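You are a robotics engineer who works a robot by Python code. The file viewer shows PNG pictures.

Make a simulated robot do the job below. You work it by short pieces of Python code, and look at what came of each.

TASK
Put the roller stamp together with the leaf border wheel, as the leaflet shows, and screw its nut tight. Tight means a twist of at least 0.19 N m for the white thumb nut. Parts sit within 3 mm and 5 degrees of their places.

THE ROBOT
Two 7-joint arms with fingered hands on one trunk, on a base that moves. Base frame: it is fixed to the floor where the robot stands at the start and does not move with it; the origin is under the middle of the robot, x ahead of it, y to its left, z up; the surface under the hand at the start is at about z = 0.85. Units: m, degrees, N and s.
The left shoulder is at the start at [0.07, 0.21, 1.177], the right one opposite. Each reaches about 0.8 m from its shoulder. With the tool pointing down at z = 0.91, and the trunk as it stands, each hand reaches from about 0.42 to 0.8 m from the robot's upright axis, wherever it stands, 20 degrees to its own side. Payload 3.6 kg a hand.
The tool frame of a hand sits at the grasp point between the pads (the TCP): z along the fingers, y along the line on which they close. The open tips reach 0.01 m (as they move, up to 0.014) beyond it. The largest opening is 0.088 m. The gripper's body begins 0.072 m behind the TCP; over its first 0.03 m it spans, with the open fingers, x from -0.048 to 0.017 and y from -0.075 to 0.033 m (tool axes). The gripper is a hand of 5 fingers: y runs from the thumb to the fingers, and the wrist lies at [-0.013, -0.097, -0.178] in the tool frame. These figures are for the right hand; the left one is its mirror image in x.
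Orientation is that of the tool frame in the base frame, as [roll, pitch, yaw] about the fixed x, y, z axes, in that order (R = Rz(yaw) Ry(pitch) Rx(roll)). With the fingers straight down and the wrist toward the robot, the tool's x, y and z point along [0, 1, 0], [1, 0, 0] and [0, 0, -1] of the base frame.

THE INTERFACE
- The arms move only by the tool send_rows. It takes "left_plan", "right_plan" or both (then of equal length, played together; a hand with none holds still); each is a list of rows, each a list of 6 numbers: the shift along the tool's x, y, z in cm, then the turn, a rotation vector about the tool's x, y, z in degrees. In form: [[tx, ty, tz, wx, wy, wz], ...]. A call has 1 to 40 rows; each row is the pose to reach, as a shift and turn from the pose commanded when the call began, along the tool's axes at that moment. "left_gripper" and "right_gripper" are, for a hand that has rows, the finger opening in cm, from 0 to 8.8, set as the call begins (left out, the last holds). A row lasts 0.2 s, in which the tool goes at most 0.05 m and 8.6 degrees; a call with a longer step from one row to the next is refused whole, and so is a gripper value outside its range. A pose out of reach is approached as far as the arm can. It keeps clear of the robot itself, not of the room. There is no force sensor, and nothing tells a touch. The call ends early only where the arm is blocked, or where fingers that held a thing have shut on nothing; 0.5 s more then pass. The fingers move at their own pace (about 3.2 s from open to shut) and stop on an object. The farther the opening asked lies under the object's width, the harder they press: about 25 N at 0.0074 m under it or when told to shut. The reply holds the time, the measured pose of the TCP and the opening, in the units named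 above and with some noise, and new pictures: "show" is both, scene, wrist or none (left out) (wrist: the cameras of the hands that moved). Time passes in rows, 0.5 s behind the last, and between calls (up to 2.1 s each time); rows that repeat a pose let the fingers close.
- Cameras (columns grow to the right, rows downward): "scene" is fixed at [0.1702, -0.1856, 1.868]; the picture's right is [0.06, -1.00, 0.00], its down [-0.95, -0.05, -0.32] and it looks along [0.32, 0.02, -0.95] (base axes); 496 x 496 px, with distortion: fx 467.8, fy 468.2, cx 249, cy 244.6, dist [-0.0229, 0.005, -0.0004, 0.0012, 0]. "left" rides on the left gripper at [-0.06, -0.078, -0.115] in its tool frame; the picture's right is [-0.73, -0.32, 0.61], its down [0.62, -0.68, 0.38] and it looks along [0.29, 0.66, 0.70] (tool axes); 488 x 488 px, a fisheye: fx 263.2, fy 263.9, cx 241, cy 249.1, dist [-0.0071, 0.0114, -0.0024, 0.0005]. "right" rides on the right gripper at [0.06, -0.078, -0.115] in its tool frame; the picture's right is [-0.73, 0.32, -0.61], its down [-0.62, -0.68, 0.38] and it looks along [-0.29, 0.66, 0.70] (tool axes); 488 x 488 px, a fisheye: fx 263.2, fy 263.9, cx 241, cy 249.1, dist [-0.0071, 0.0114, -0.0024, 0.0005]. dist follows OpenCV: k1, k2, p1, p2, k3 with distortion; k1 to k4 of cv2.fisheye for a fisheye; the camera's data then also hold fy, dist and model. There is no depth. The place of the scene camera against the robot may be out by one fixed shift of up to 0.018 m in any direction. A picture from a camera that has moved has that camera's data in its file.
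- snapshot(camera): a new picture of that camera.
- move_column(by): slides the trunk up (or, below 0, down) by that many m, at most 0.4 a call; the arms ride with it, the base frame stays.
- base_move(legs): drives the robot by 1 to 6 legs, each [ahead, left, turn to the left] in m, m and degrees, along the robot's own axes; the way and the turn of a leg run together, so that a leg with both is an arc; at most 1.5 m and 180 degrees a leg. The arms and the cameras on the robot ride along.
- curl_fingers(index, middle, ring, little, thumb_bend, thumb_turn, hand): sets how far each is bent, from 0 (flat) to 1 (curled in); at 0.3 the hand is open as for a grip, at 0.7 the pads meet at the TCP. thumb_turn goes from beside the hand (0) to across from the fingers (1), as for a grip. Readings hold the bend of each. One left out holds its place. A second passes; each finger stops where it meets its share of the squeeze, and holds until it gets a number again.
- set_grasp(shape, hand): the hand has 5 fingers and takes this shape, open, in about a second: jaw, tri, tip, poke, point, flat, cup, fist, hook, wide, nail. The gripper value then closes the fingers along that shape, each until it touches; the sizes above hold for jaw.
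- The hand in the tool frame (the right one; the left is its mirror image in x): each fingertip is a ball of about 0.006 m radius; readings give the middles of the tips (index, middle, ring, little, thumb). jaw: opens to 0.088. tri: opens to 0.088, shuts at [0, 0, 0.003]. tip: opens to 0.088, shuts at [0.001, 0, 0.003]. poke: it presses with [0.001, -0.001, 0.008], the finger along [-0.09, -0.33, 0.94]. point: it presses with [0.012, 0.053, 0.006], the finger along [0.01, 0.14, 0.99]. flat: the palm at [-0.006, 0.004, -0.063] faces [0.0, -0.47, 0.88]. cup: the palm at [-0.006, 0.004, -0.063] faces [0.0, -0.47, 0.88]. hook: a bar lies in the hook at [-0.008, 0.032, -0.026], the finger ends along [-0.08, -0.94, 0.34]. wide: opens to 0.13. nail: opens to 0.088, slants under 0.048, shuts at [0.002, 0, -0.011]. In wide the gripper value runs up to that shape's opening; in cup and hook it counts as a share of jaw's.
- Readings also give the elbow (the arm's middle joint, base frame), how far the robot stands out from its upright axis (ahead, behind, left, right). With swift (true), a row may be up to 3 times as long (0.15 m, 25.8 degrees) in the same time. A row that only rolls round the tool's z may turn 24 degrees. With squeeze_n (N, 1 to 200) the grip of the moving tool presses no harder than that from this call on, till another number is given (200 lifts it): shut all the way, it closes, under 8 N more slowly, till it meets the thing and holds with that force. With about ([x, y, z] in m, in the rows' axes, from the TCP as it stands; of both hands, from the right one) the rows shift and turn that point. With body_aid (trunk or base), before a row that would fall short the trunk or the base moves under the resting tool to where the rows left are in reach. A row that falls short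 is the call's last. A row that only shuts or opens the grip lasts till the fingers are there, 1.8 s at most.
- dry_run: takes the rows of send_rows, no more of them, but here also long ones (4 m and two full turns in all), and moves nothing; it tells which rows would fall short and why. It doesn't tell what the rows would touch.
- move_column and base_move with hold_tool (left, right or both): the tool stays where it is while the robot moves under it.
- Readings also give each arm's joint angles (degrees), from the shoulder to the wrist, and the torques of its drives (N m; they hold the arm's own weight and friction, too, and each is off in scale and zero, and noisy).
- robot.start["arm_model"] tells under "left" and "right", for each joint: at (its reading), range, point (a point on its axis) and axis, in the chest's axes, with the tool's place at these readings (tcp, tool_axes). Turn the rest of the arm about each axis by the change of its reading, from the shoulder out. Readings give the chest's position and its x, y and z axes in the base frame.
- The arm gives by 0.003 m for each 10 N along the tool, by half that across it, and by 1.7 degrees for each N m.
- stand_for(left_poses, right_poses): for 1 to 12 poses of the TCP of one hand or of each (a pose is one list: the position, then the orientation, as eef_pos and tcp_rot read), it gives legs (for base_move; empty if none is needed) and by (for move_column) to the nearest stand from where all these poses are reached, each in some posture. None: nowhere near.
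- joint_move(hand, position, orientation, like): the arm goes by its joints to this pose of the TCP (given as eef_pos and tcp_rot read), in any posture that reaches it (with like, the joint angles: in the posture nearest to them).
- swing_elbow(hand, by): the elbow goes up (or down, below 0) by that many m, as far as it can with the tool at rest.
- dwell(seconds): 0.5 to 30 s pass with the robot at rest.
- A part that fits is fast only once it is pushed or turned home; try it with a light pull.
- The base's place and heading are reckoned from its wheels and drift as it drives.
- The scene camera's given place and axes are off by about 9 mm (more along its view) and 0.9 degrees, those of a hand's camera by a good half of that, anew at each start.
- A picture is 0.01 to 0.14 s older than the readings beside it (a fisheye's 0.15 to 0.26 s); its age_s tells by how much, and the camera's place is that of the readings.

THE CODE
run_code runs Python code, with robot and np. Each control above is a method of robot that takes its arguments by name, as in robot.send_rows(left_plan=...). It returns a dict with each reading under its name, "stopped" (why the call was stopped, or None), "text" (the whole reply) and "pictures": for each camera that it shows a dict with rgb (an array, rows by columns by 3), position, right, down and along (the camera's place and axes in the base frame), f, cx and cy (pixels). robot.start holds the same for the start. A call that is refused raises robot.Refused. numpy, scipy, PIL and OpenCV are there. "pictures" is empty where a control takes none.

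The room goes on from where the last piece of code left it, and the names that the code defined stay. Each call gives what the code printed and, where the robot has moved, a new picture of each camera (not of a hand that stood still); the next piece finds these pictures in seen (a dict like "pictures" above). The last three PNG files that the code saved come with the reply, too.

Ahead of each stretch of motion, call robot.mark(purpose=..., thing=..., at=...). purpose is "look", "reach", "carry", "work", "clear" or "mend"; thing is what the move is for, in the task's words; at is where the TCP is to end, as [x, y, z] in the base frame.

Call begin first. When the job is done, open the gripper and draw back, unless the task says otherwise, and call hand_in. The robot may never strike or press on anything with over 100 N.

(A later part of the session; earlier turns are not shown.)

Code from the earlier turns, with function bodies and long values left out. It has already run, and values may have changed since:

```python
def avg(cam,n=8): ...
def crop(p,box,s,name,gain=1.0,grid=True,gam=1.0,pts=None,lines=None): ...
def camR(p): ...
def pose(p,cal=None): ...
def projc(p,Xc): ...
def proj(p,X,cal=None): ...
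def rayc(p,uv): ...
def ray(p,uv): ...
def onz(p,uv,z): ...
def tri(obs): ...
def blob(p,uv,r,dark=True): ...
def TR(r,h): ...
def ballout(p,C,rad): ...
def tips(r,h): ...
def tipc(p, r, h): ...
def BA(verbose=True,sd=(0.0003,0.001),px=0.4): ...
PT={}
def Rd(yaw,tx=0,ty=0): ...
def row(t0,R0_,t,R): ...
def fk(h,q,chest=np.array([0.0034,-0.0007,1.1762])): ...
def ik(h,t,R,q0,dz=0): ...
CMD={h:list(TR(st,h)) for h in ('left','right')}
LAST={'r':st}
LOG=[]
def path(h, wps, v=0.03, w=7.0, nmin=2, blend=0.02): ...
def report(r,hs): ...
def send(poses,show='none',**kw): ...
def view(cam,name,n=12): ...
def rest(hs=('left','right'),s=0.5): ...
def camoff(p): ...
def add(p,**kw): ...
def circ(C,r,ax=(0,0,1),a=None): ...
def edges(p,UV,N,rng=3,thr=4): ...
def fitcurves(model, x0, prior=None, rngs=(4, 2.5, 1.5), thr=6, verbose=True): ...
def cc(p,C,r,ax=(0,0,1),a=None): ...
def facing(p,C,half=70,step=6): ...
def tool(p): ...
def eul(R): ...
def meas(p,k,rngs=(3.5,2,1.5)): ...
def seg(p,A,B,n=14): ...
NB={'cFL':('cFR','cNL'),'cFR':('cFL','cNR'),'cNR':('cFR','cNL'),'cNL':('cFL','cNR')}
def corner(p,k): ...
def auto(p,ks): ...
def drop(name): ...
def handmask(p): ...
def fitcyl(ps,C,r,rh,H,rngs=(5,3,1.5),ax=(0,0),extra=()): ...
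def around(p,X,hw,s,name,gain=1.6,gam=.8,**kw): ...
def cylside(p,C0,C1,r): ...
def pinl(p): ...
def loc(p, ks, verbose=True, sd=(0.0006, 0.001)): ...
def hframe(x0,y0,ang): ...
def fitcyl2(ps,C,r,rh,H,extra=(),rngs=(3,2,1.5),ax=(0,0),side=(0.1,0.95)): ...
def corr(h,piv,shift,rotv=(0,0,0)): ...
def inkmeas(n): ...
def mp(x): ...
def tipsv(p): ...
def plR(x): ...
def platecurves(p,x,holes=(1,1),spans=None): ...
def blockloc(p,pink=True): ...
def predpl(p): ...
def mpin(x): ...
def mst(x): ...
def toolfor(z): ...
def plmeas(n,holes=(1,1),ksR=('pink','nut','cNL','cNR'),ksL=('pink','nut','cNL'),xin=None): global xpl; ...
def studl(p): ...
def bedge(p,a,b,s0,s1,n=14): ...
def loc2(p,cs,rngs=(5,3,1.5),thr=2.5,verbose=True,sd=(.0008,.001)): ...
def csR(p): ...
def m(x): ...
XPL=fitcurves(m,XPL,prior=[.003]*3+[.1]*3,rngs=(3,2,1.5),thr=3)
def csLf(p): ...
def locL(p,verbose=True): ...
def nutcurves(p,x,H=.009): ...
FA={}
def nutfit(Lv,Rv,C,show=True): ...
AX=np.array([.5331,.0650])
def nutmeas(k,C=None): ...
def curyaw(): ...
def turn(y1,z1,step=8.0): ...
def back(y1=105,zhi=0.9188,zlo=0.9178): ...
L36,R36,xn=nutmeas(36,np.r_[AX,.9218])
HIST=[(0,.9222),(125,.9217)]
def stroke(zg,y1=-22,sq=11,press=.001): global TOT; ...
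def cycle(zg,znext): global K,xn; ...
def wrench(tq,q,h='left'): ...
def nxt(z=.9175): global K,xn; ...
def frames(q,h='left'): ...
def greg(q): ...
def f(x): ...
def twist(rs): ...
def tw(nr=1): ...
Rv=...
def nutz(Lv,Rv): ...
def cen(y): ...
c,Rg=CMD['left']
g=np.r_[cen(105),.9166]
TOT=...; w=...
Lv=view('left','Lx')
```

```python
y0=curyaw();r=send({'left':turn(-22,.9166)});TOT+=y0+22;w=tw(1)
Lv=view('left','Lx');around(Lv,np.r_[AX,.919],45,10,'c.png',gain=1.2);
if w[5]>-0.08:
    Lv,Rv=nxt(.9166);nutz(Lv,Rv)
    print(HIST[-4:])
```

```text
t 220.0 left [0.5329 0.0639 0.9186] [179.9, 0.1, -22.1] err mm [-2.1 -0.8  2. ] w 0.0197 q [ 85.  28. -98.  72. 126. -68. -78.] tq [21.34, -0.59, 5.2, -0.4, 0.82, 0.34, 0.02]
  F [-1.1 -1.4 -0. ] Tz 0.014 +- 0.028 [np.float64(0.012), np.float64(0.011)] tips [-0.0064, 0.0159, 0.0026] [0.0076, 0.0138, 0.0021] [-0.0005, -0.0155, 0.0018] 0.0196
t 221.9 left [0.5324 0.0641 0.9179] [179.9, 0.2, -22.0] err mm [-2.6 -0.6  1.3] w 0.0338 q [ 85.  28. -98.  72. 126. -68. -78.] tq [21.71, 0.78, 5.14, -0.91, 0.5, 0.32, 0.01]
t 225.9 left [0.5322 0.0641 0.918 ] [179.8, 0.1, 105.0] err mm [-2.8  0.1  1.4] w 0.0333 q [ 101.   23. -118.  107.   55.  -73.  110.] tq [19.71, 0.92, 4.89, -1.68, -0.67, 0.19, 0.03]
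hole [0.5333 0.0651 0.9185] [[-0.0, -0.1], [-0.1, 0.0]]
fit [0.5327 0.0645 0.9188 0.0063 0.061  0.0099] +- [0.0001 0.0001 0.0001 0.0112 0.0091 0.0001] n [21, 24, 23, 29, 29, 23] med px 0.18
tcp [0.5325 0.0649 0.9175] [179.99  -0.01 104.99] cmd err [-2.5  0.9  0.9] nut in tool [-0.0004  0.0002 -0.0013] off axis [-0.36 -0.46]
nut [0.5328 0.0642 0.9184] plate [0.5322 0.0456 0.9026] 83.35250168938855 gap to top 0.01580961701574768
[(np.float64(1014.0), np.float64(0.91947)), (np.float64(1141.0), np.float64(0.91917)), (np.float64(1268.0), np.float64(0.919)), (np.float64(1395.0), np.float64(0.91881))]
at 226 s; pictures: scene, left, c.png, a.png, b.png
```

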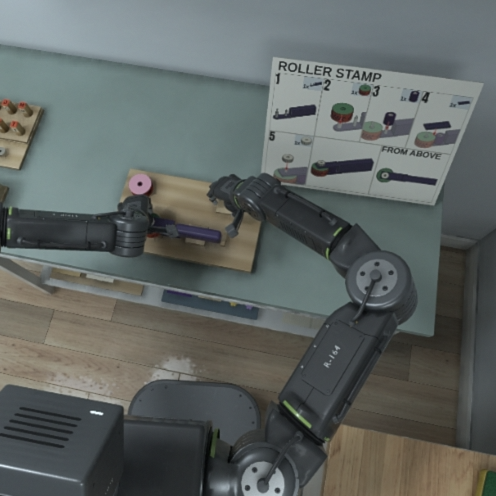

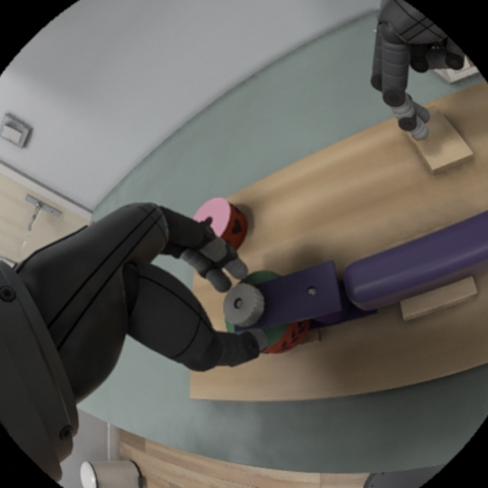

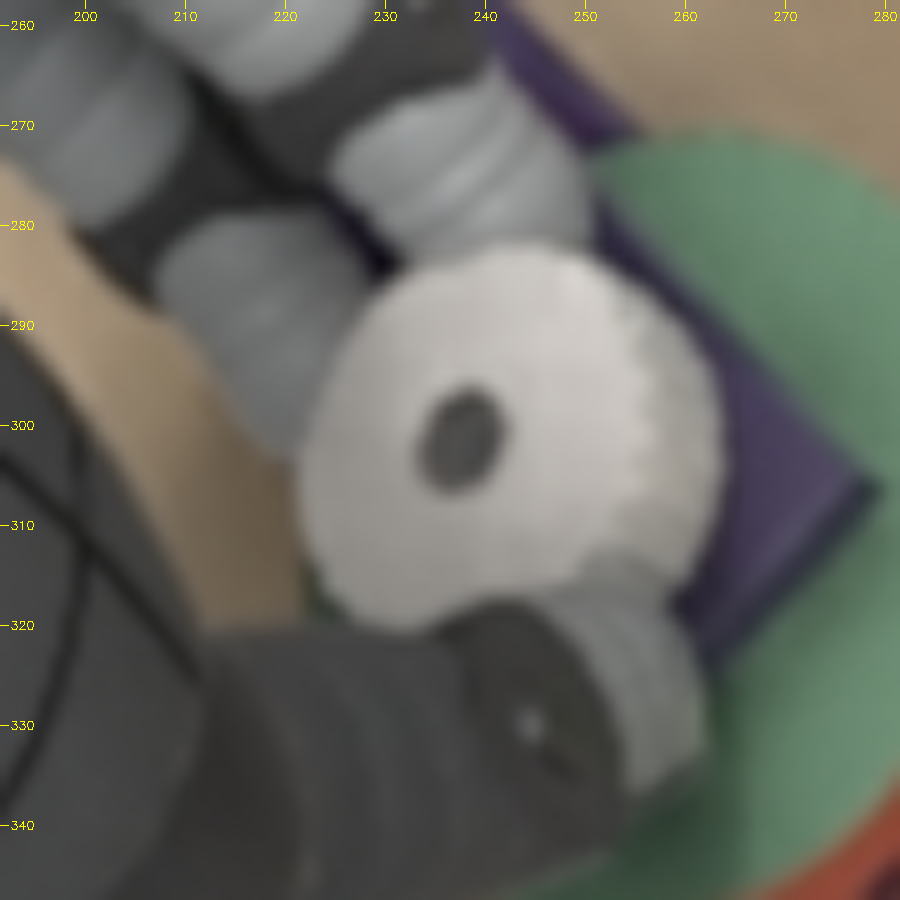

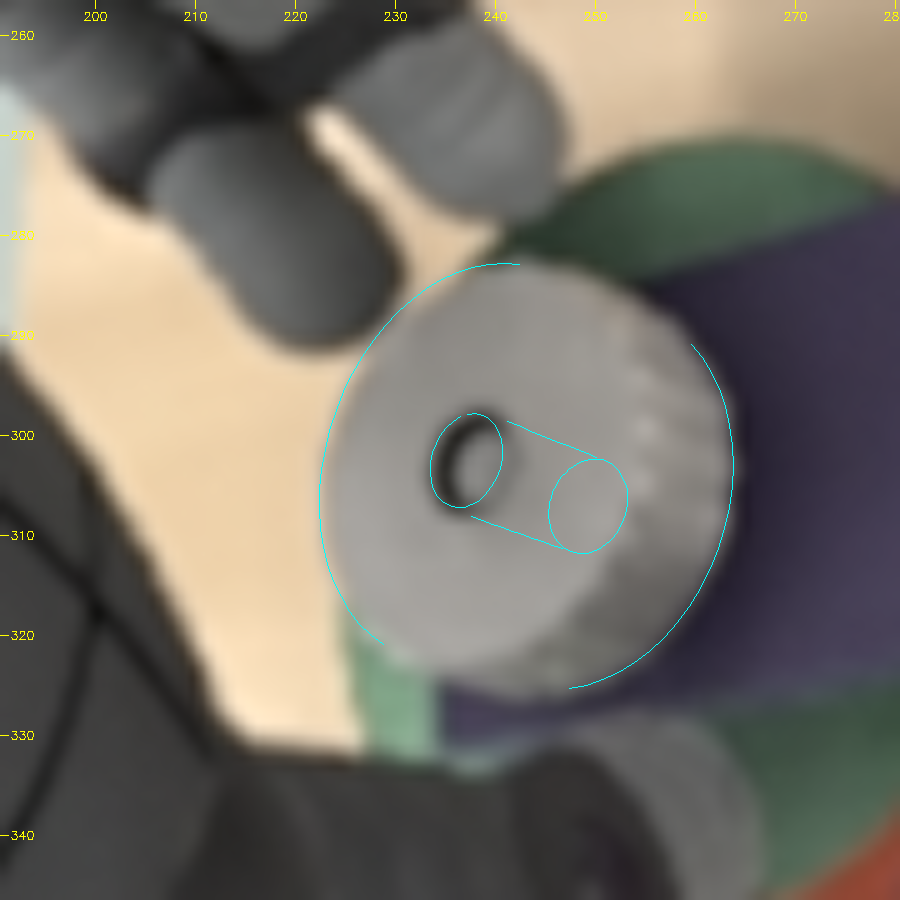

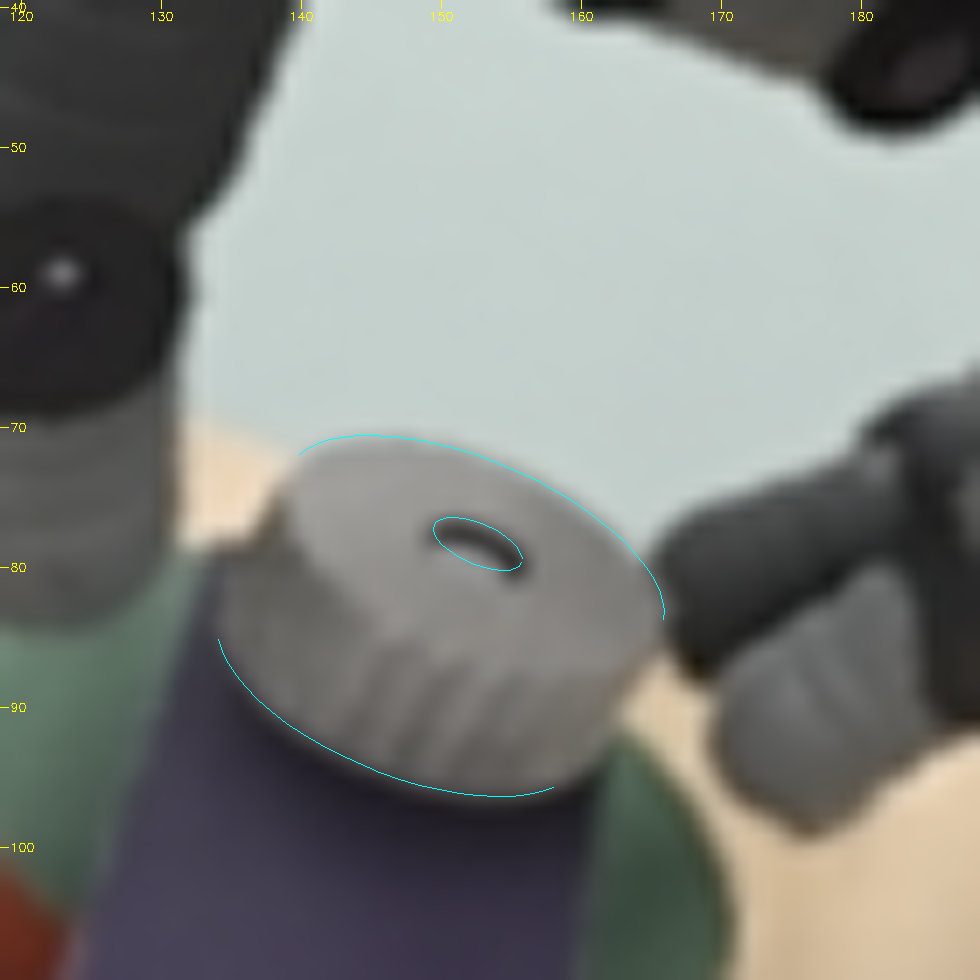

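```python
c,Rg=CMD['left']
r=send({'left':[(c,Rg)]},left_gripper=1.0,squeeze_n=20)
for y in (62,20,-22):
    y0=curyaw();r=send({'left':turn(y,.9165)});TOT+=y0-y;w=tw(1)
    if w[5]<-0.08 or r['stopped']: break
Lv=view('left','Lx');around(Lv,np.r_[AX,.919],45,10,'c.png',gain=1.2);
```

```text
t 227.8 left [0.5323 0.064  0.9177] [179.9, 0.0, 104.9] err mm [-2.7  0.   1.1] w 0.0163 q [ 101.   23. -118.  107.   55.  -73.  110.] tq [19.89, 0.89, 4.86, -1.76, -0.58, 0.05, -0.02]
t 229.7 left [0.5331 0.0634 0.9182] [179.9, 0.0, 62.0] err mm [-2.1 -1.   1.7] w 0.0163 q [ 105.   32. -124.  108.   55.  -40.   69.] tq [20.05, 0.41, 4.83, -2.08, -0.34, 0.58, -0.02]
  F [0.3 0.  0.4] Tz -0.049 +- 0.028 [np.float64(-0.037), np.float64(-0.037)] tips [-0.0071, 0.0145, 0.003] [0.0078, 0.0144, 0.0024] [-0.0002, -0.0143, 0.0019] 0.0163
t 232.2 left [0.5332 0.0641 0.9182] [180.0, 0.0, 20.1] err mm [-2.  -0.4  1.7] w 0.0168 q [  96.   37. -113.   95.  108.  -35.  -23.] tq [19.71, 0.0, 5.78, -1.42, 0.13, 0.71, -0.02]
  F [-0.3  0.2  0.7] Tz -0.011 +- 0.031 [np.float64(-0.008), np.float64(-0.02)] tips [-0.0077, 0.0132, 0.0031] [0.0078, 0.0144, 0.0024] [0.0014, -0.0144, 0.0014] 0.0159
t 234.6 left [0.5324 0.0644 0.9171] [179.9, 0.0, -22.0] err mm [-2.6 -0.3  0.6] w 0.0165 q [ 85.  28. -97.  72. 125. -68. -78.] tq [21.19, -0.55, 5.06, -0.34, 0.83, 0.06, -0.08]
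  F [-1.7 -0.8  0.3] Tz -0.084 +- 0.028 [np.float64(-0.143), np.float64(-0.03)] tips [-0.008, 0.0133, 0.0031] [0.0086, 0.0128, 0.0031] [-0.0006, -0.0147, 0.0024] 0.0158
at 235 s; pictures: scene, left, c.png
```

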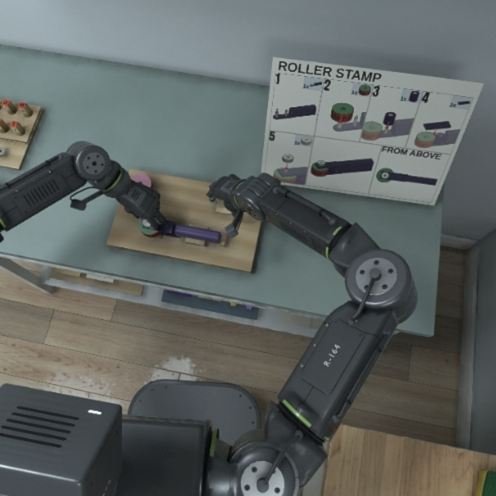

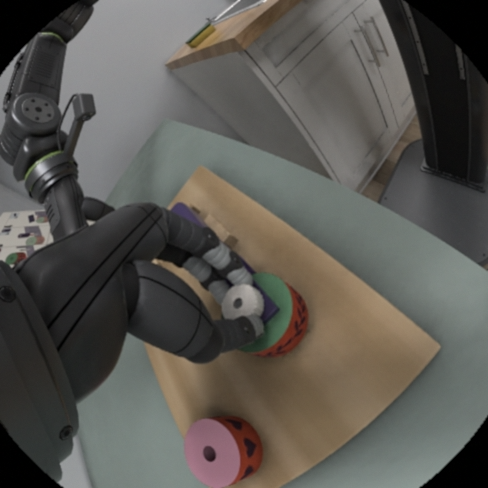

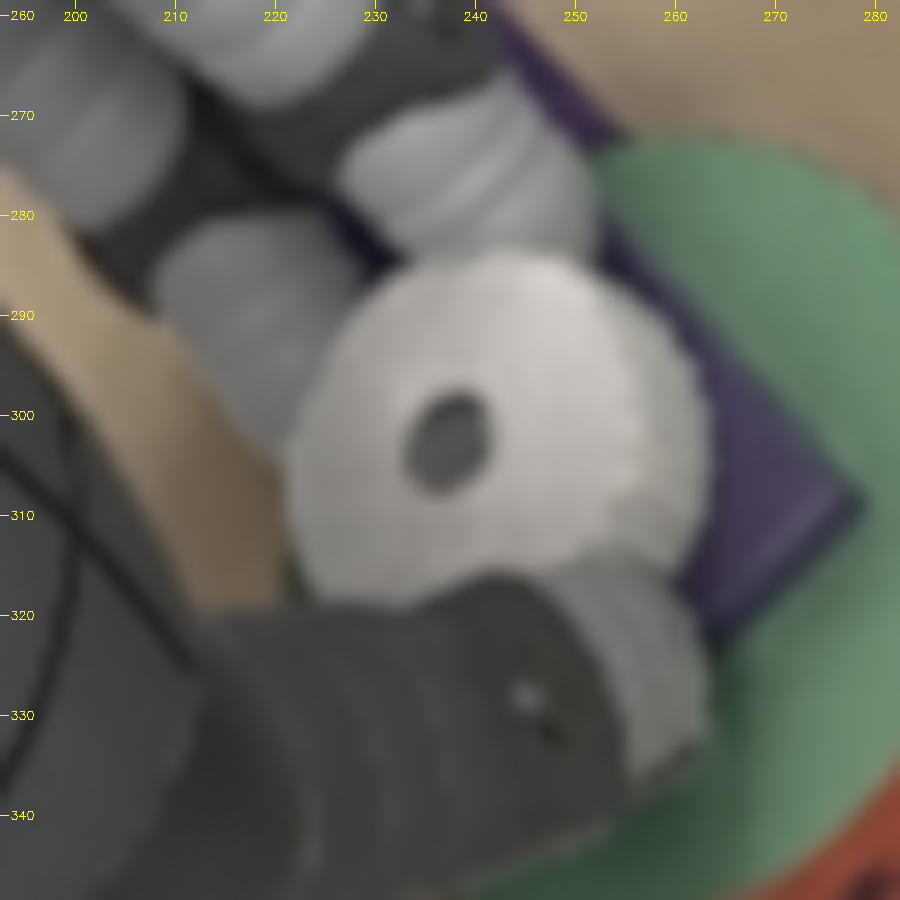

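```python
w=tw(3)
y0=curyaw();r=send({'left':turn(-34,.9165,5)});TOT+=12;w=tw(3)
Lv=view('left','Lx');around(Lv,np.r_[AX,.919],45,10,'c.png',gain=1.2);
```

```text
F [-1.7 -0.6  0.3] Tz -0.079 +- 0.025 [np.float64(-0.03), np.float64(-0.093), np.float64(-0.127), np.float64(-0.118)] tips [-0.0093, 0.0126, 0.0032] [0.006, 0.0137, 0.0029] [0.0008, -0.0154, 0.0011] 0.0146
t 237.9 left [0.5343 0.0628 0.9164] [-180.0, -0.1, -33.8] err mm [-0.7 -1.9 -0.1] w 0.016 q [  87.   24. -100.   66.  130.  -76.  -91.] tq [22.56, -0.4, 4.87, -0.6, 1.0, 0.15, -0.16]
  F [-1.2 -1.   0.4] Tz -0.146 +- 0.024 [np.float64(-0.175), np.float64(-0.148), np.float64(-0.132), np.float64(-0.153)] tips [-0.0079, 0.0134, 0.0023] [0.0076, 0.0133, 0.0028] [0.0001, -0.0168, 0.0019] 0.016
at 240 s; pictures: scene, left, c.png
```

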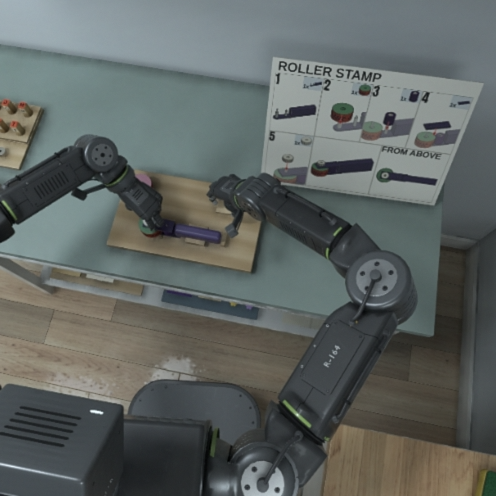

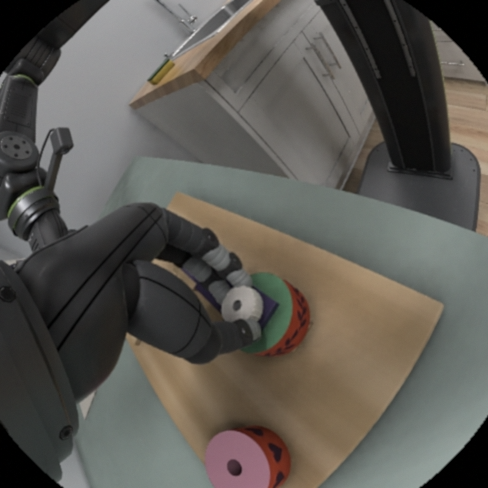

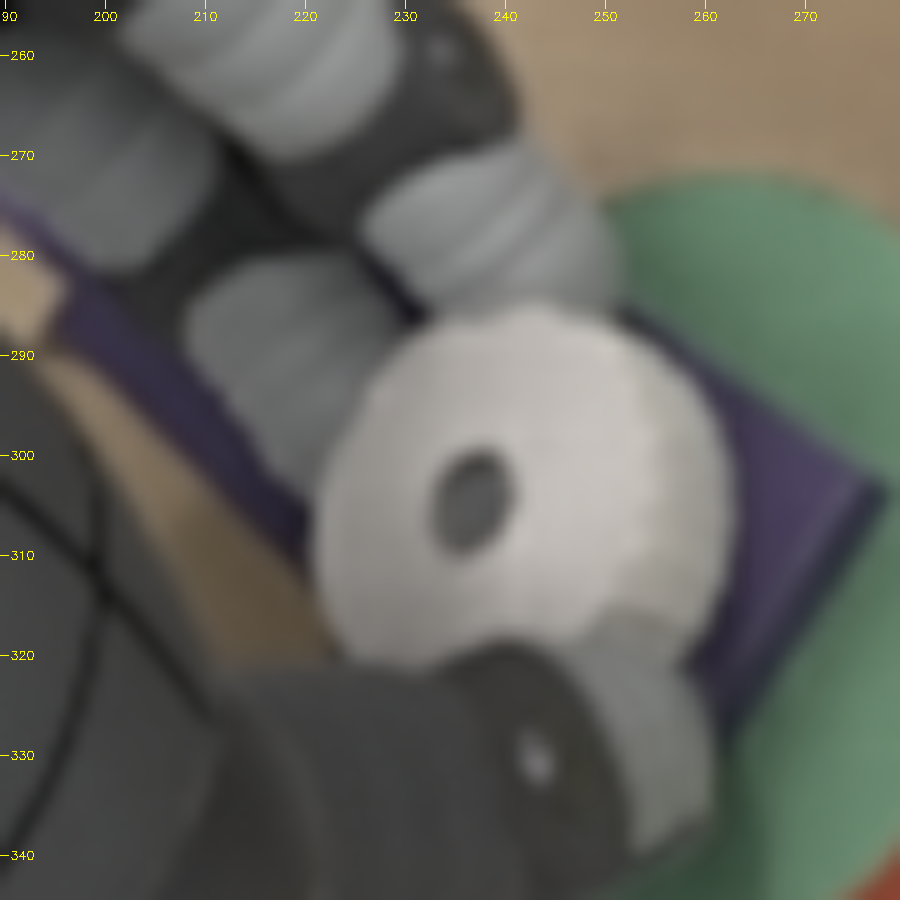

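```python
r=back(14,.9182,.9165);w0=tw(3);FREE14=LOG[-4:]
c,Rg=CMD['left']
r=send({'left':[(c,Rg)]},left_gripper=0.8,squeeze_n=25);w=tw(1)
Lv=view('left','Lx');around(Lv,np.r_[AX,.919],45,10,'a.png',gain=1.2);
r=send({'left':turn(-2,.9165,5)});w=tw(3)
Lv=view('left','Lx');around(Lv,np.r_[AX,.919],45,10,'b.png',gain=1.2);
```

```text
t 242.0 left [0.5338 0.0628 0.9166] [-180.0, -0.1, -34.1] err mm [-1.2 -1.9  0.1] w 0.0335 q [  87.   24. -100.   66.  130.  -76.  -91.] tq [22.1, 0.55, 4.72, -1.17, 0.58, 0.21, -0.03]
t 244.2 left [0.5335 0.0636 0.9185] [-180.0, -0.2, 13.8] err mm [-1.6 -1.   2. ] w 0.0335 q [  96.   36. -113.   92.  116.  -37.  -35.] tq [20.63, 0.72, 5.1, -1.19, 0.15, 0.69, 0.0]
  F [-0.1  0.1 -0.3] Tz 0.026 +- 0.027 [np.float64(0.057), np.float64(0.019), np.float64(0.017), np.float64(-0.0)] tips [-0.0068, 0.0217, 0.0031] [0.0069, 0.0233, 0.0027] [0.0011, -0.0238, 0.0025] 0.0335
t 246.9 left [0.5333 0.0641 0.9183] [-180.0, -0.2, 13.7] err mm [-1.8 -0.5  1.8] w 0.0179 q [  96.   36. -113.   92.  116.  -37.  -35.] tq [20.14, -0.92, 5.71, -1.36, 0.35, 0.9, 0.04]
  F [ 0.3 -1.7  0. ] Tz 0.044 +- 0.031 [np.float64(0.053), np.float64(0.043)] tips [-0.0073, 0.0148, 0.0037] [0.0074, 0.0145, 0.0029] [0.001, -0.0133, 0.002] 0.0174
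t 248.9 left [0.5333 0.0636 0.9184] [-179.9, 0.0, -1.9] err mm [-1.8 -1.   1.9] w 0.017 q [  90.   34. -105.   84.  123.  -51.  -57.] tq [19.94, -1.93, 5.75, -0.3, 1.14, 0.64, -0.01]
  F [-1.3 -4.2 -0.7] Tz -0.049 +- 0.026 [np.float64(-0.088), np.float64(0.002), np.float64(-0.032), np.float64(-0.058)] tips [-0.0064, 0.0151, 0.0029] [0.0086, 0.0126, 0.0022] [-0.0014, -0.014, 0.0019] 0.0164
at 250 s; pictures: scene, left, a.png, b.png
```

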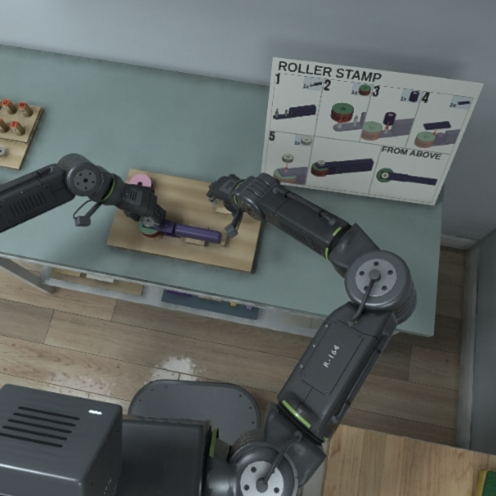

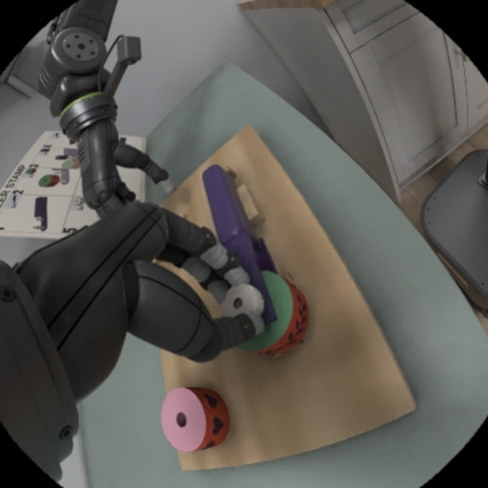

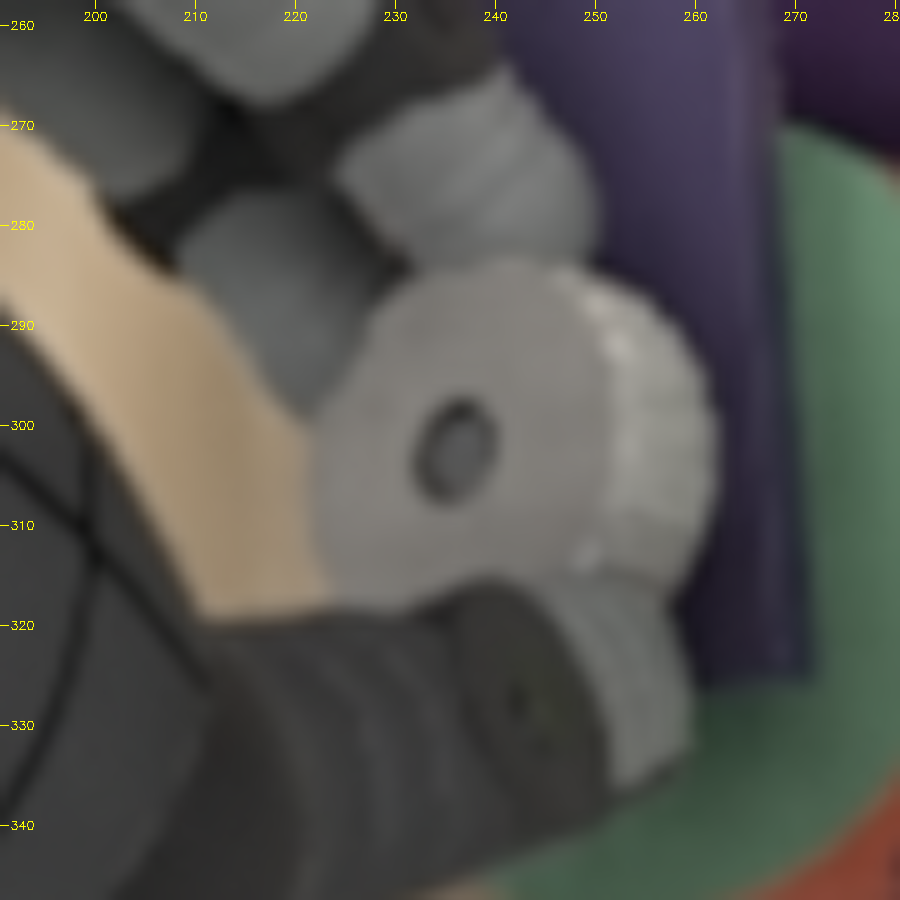

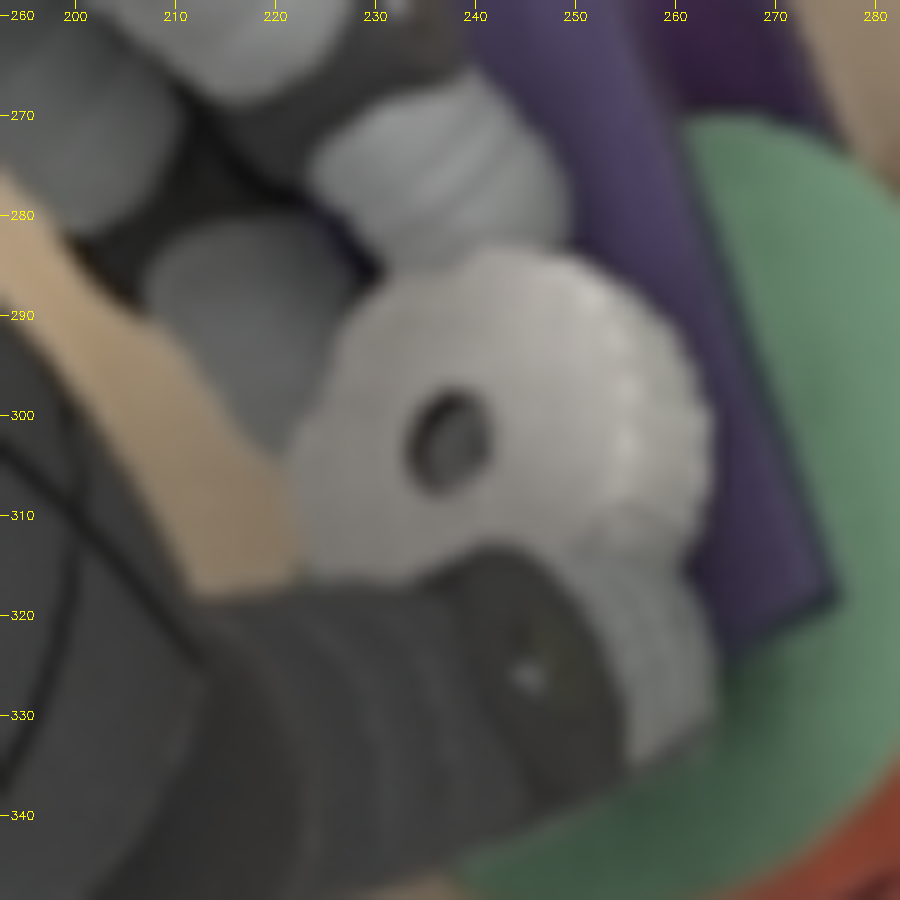

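```python
def cen(y): return np.array([.5352,.0652])
r=send({'left':turn(-14,.9156,4)});w=tw(3)
Lv=view('left','Lx');around(Lv,np.r_[AX,.919],45,10,'b.png',gain=1.2);
```

```text
t 251.8 left [0.5334 0.0648 0.9174] [179.9, 0.1, -13.6] err mm [-1.8 -0.4  1.8] w 0.0167 q [  88.   31. -102.   77.  128.  -60.  -71.] tq [19.29, -0.67, 5.07, -0.5, 0.62, 0.01, -0.17]
  F [-2.  -1.1 -1.4] Tz -0.217 +- 0.025 [np.float64(-0.258), np.float64(-0.205), np.float64(-0.224), np.float64(-0.196)] tips [-0.0064, 0.0151, 0.0029] [0.0075, 0.0138, 0.0026] [0.0008, -0.0143, 0.0019] 0.0159
at 253 s; pictures: scene, left, b.png
```

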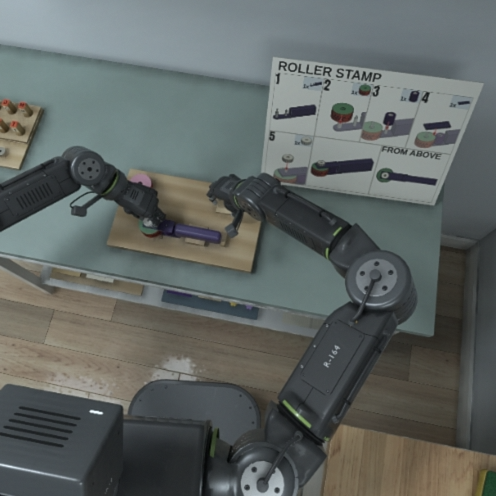

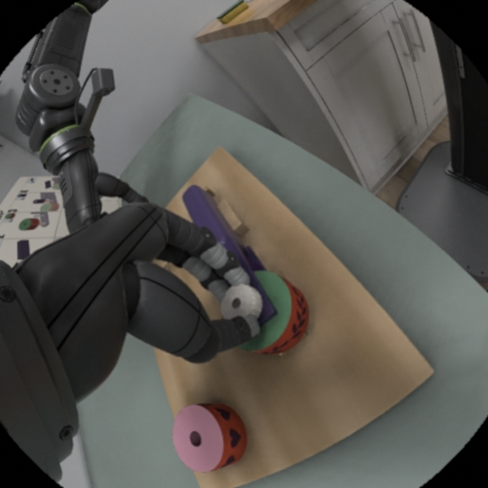

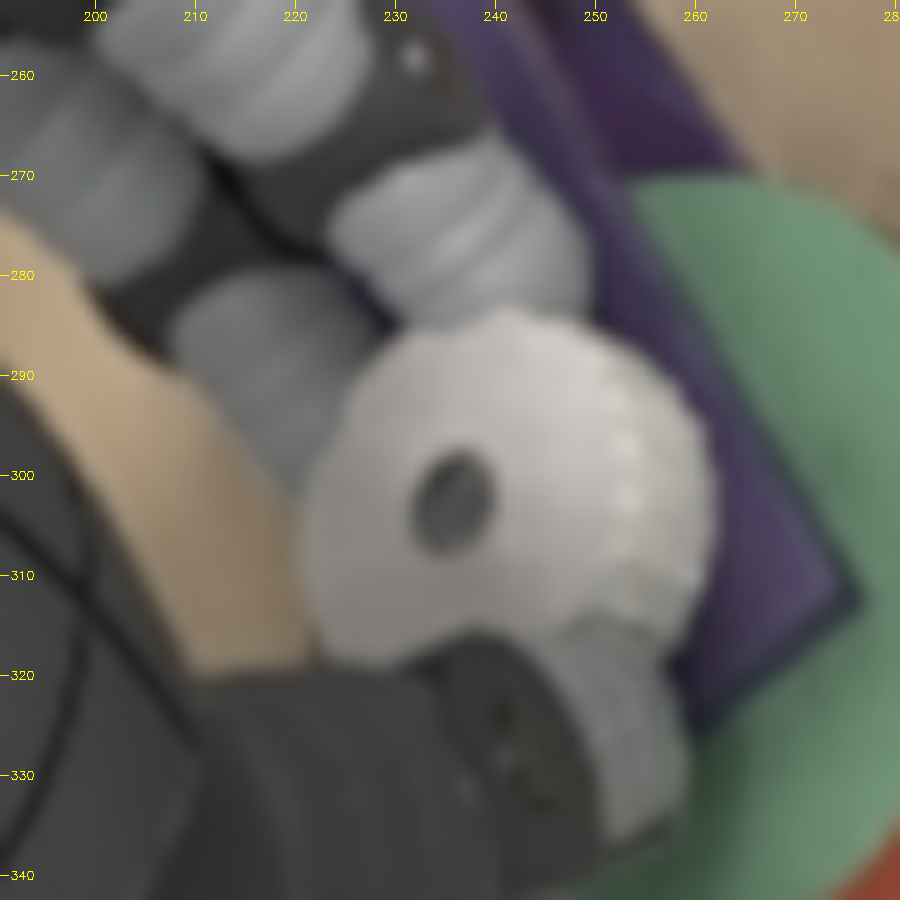

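```python
r=send({'left':turn(-24,.9156,4)});w=tw(3)
Lv=view('left','Lx');around(Lv,np.r_[AX,.919],45,10,'b.png',gain=1.2);
```

```text
t 254.6 left [0.5338 0.0659 0.9171] [-179.9, 0.1, -23.4] err mm [-1.4  0.7  1.5] w 0.016 q [  87.   27. -100.   71.  128.  -68.  -81.] tq [19.42, -0.74, 4.6, -0.15, 0.59, -0.11, -0.21]
  F [-1.6 -0.8 -1.8] Tz -0.276 +- 0.025 [np.float64(-0.304), np.float64(-0.288), np.float64(-0.255), np.float64(-0.243)] tips [-0.0078, 0.0155, 0.0025] [0.0104, 0.0143, 0.0023] [0.0008, -0.0143, 0.0019] 0.016
at 256 s; pictures: scene, left, b.png
```

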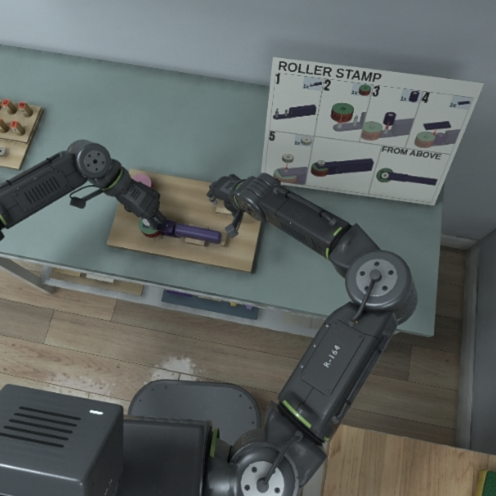

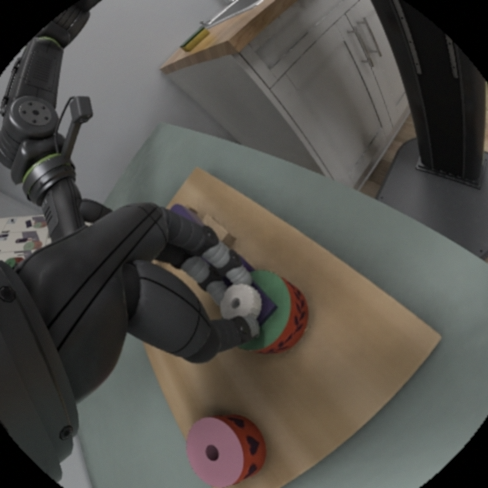

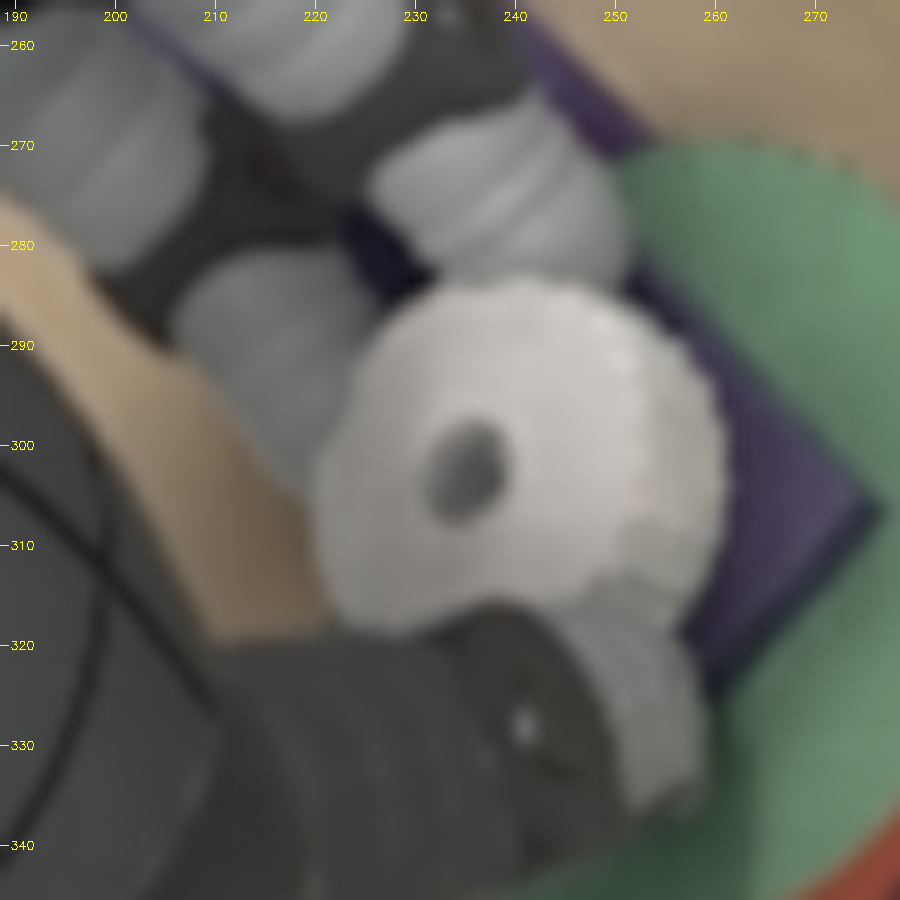

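```python
robot.mark(purpose='clear',thing='white thumb nut',at=[0.57,0.18,1.0])
c,Rg=CMD['left']
r=send({'left':[(c+[0,0,.001],Rg)]*2},left_gripper=4.0);print(twist([r]))
assert r['left_width']>0.034
pl=path('left',[([c[0],c[1],0.96],Rd(-20)),([0.57,0.18,1.0],Rd(40))],v=.025,w=6,blend=.02)
cr,Rr=CMD['right'];pr=path('right',[([cr[0],cr[1],0.95],Rd(138)),([0.52,-0.17,1.0],Rd(125))],v=.012,w=3,blend=.015)
r=send({'left':pl,'right':pr},left_gripper=8.0,right_gripper=8.0);r=rest()
LF=view('left','LF');RF=view('right','RF');SF=view('scene','SF')
loc(LF,['pink','cNL','cFR','cNR']);loc(RF,['pink','cNL','cNR'])
xn[:3]=[*AX,.918]
for p in (LF,RF): FA[p['cam']]=facing(p,xn[:3],84,6)
xN=fitcurves(lambda x:sum([nutcurves(p,np.r_[x,0,0,.0092])[1:] for p in (LF,RF)],[]),xn[:3],prior=[.003]*3,rngs=(2.5,1.5),thr=2.5)
xP=fitcurves(lambda x:platecurves(LF,x,(0,0),{'-x':None,'+y':(-.005,.005)})+platecurves(RF,x,(0,0),{'-x':None,'+x':None,'+y':(.005,.02),'-y':(-.03,.015)}),XPL,prior=[.003]*3+[.05]*3,rngs=(2.5,1.5),thr=3);print(np.degrees(xP[3:]))
for k in ('pink','cFL','cFR'): print(k,onz(SF,corner(SF,k) if k in NB else meas(SF,k),PT[k][2])-PT[k])
around(LF,np.r_[AX,.905]+[0,-.02,0],55,10,'a.png',gain=1.3,lines=[proj(LF,c[1]) for c in platecurves(LF,XPL,(0,0))]);around(RF,np.r_[AX,.9]+[0,-.04,0],65,9,'b.png');crop(SF,(90,50,496,290),3,'c.png',1.3,grid=False);
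```

```text
t 257.8 left [0.534  0.0656 0.9179] [-179.8, 0.0, -24.0] err mm [-1.2  0.4  1.3] w 0.0396 q [  87.   27. -100.   71.  128.  -69.  -81.] tq [21.49, 0.6, 4.94, -1.02, 0.51, 0.32, -0.01]
(array([-0.1303,  0.0678, -0.2067,  0.0008, -0.0051,  0.0183]), np.float64(0.031874848292007804))
t 261.5 left [0.5664 0.1795 1.0013] [-179.9, 0.0, 40.0] err mm [-3.6 -0.5  1.3] w 0.0782 q [ 110.   50. -117.   96.  109.  -41.  -13.] tq [18.52, -2.01, 5.17, -1.87, -0.01, 0.78, 0.0]
t 261.5 right [ 0.5179 -0.1694  0.9988] [179.7, -0.2, 125.2] err mm [-2.1  0.6 -1.2] w 0.0796 q [ 117.   55. -123.  114.   82.  -40.   28.] tq [11.52, -2.62, 6.24, -1.31, -0.03, 0.41, 0.01]
t 262.0 left [0.5664 0.1794 1.0012] [-179.9, 0.0, 40.0] err mm [-3.6 -0.6  1.2] w 0.0782 q [ 110.   50. -117.   96.  109.  -41.  -13.] tq [17.93, -1.6, 5.38, -2.28, 0.15, 0.76, -0.05]
t 262.0 right [ 0.518  -0.1693  0.9988] [179.8, -0.2, 125.2] err mm [-2.   0.7 -1.2] w 0.0796 q [ 117.   55. -123.  114.   82.  -40.   28.] tq [10.93, -3.28, 6.24, -1.38, -0.1, 0.46, 0.06]
LF d [ 0.02 -0.92 -0.7 ] [0.02 0.   0.02] res [0.1 0.4 0.3 0.3] tcp [0.5675 0.1803 1.0001]
RF d [ 0.95 -0.67 -0.24] [-0.04 -0.02  0.  ] res [0.1 0.1 0.1] tcp [ 0.5184 -0.1699  0.9996]
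fit [0.5329 0.0643 0.9182] +- [0.0001 0.0001 0.0001] n [29, 23, 29, 23] med px 0.10
fit [ 0.5303  0.044   0.9053 -0.0194 -0.0305  1.4432] +- [0.0005 0.0009 0.0017 0.0321 0.0431 0.0178] n [15, 11, 12, 16, 15] med px 0.12
[-1.1135 -1.7467 82.6899]
pink [ 0.     -0.0001  0.    ]
cFL [-0.0003  0.      0.    ]
cFR [-0.0087  0.0003  0.    ]
at 262 s; pictures: scene, right, left, a.png, b.png, c.png
```

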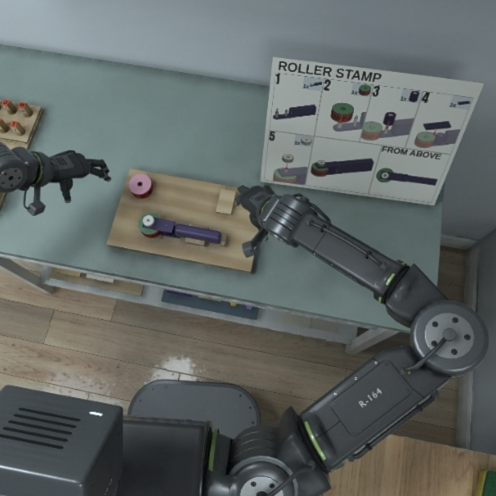

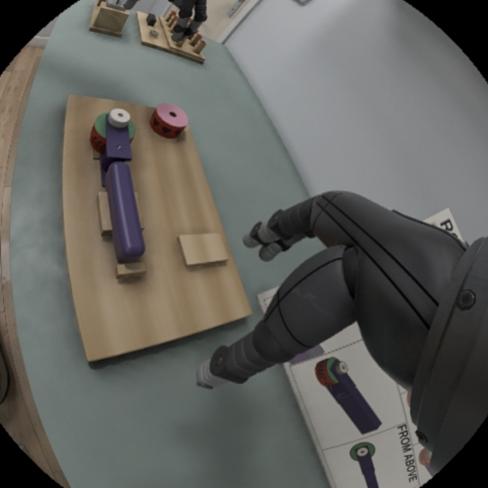

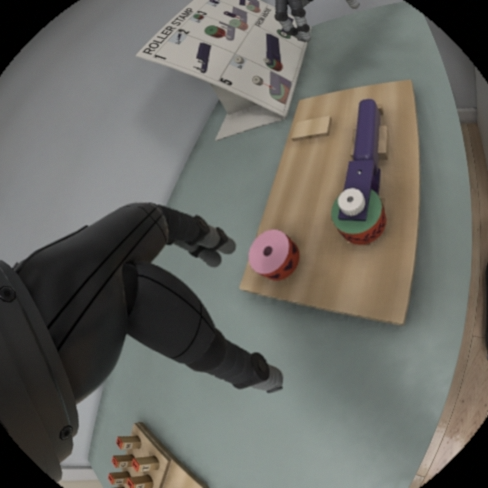

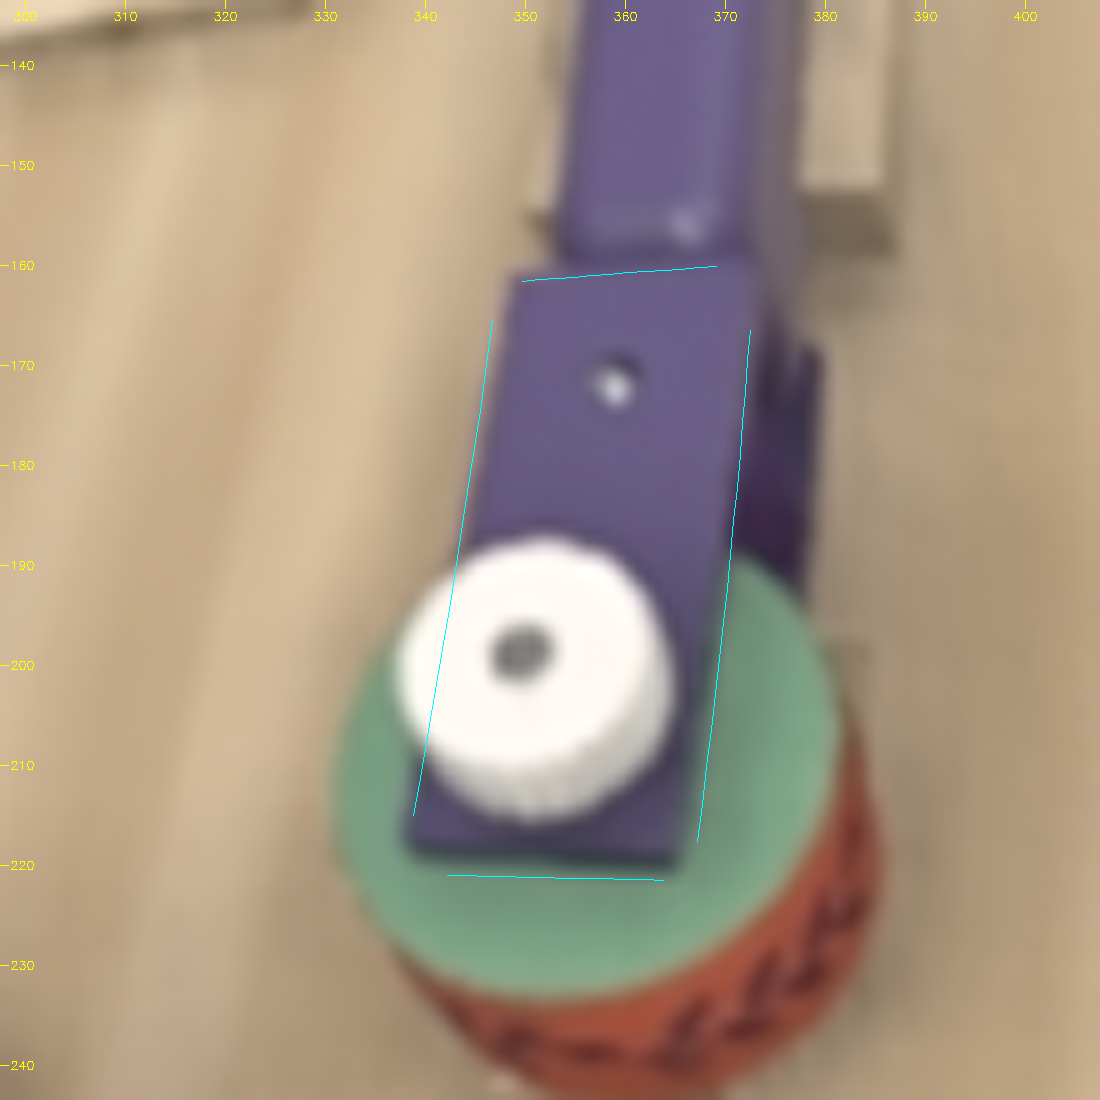

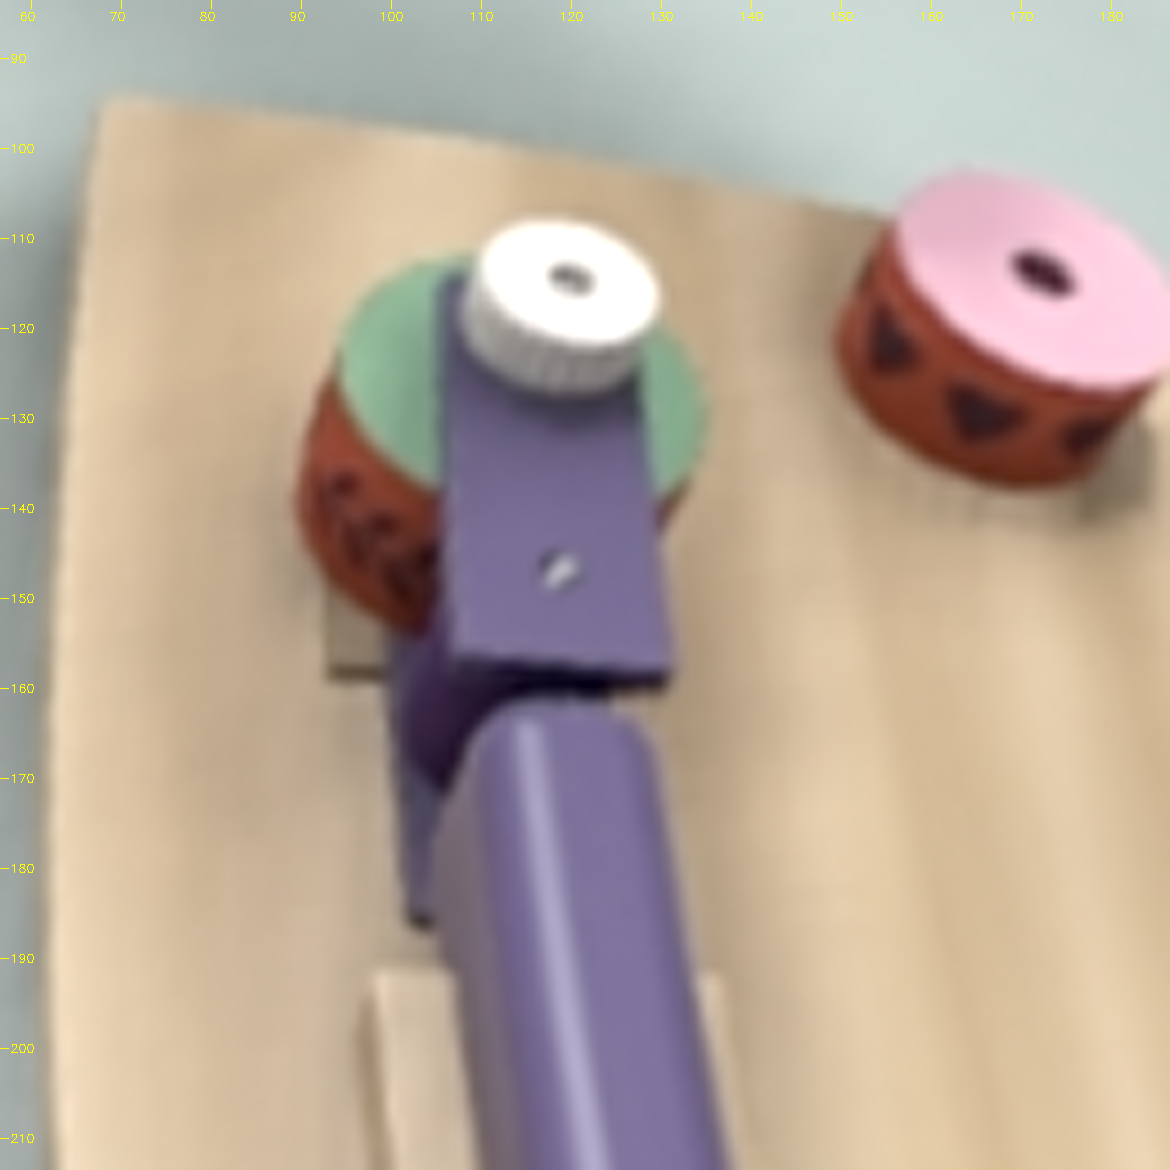

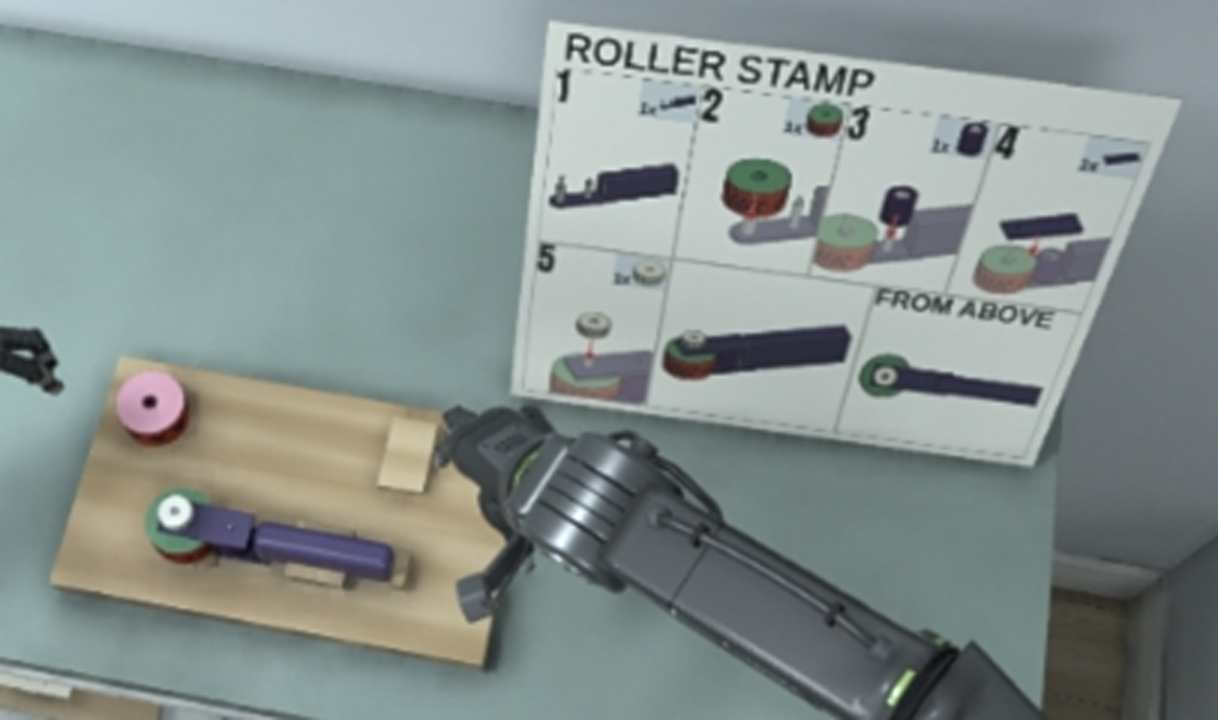

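Request:
hand_in()

```text
Handed in.
```

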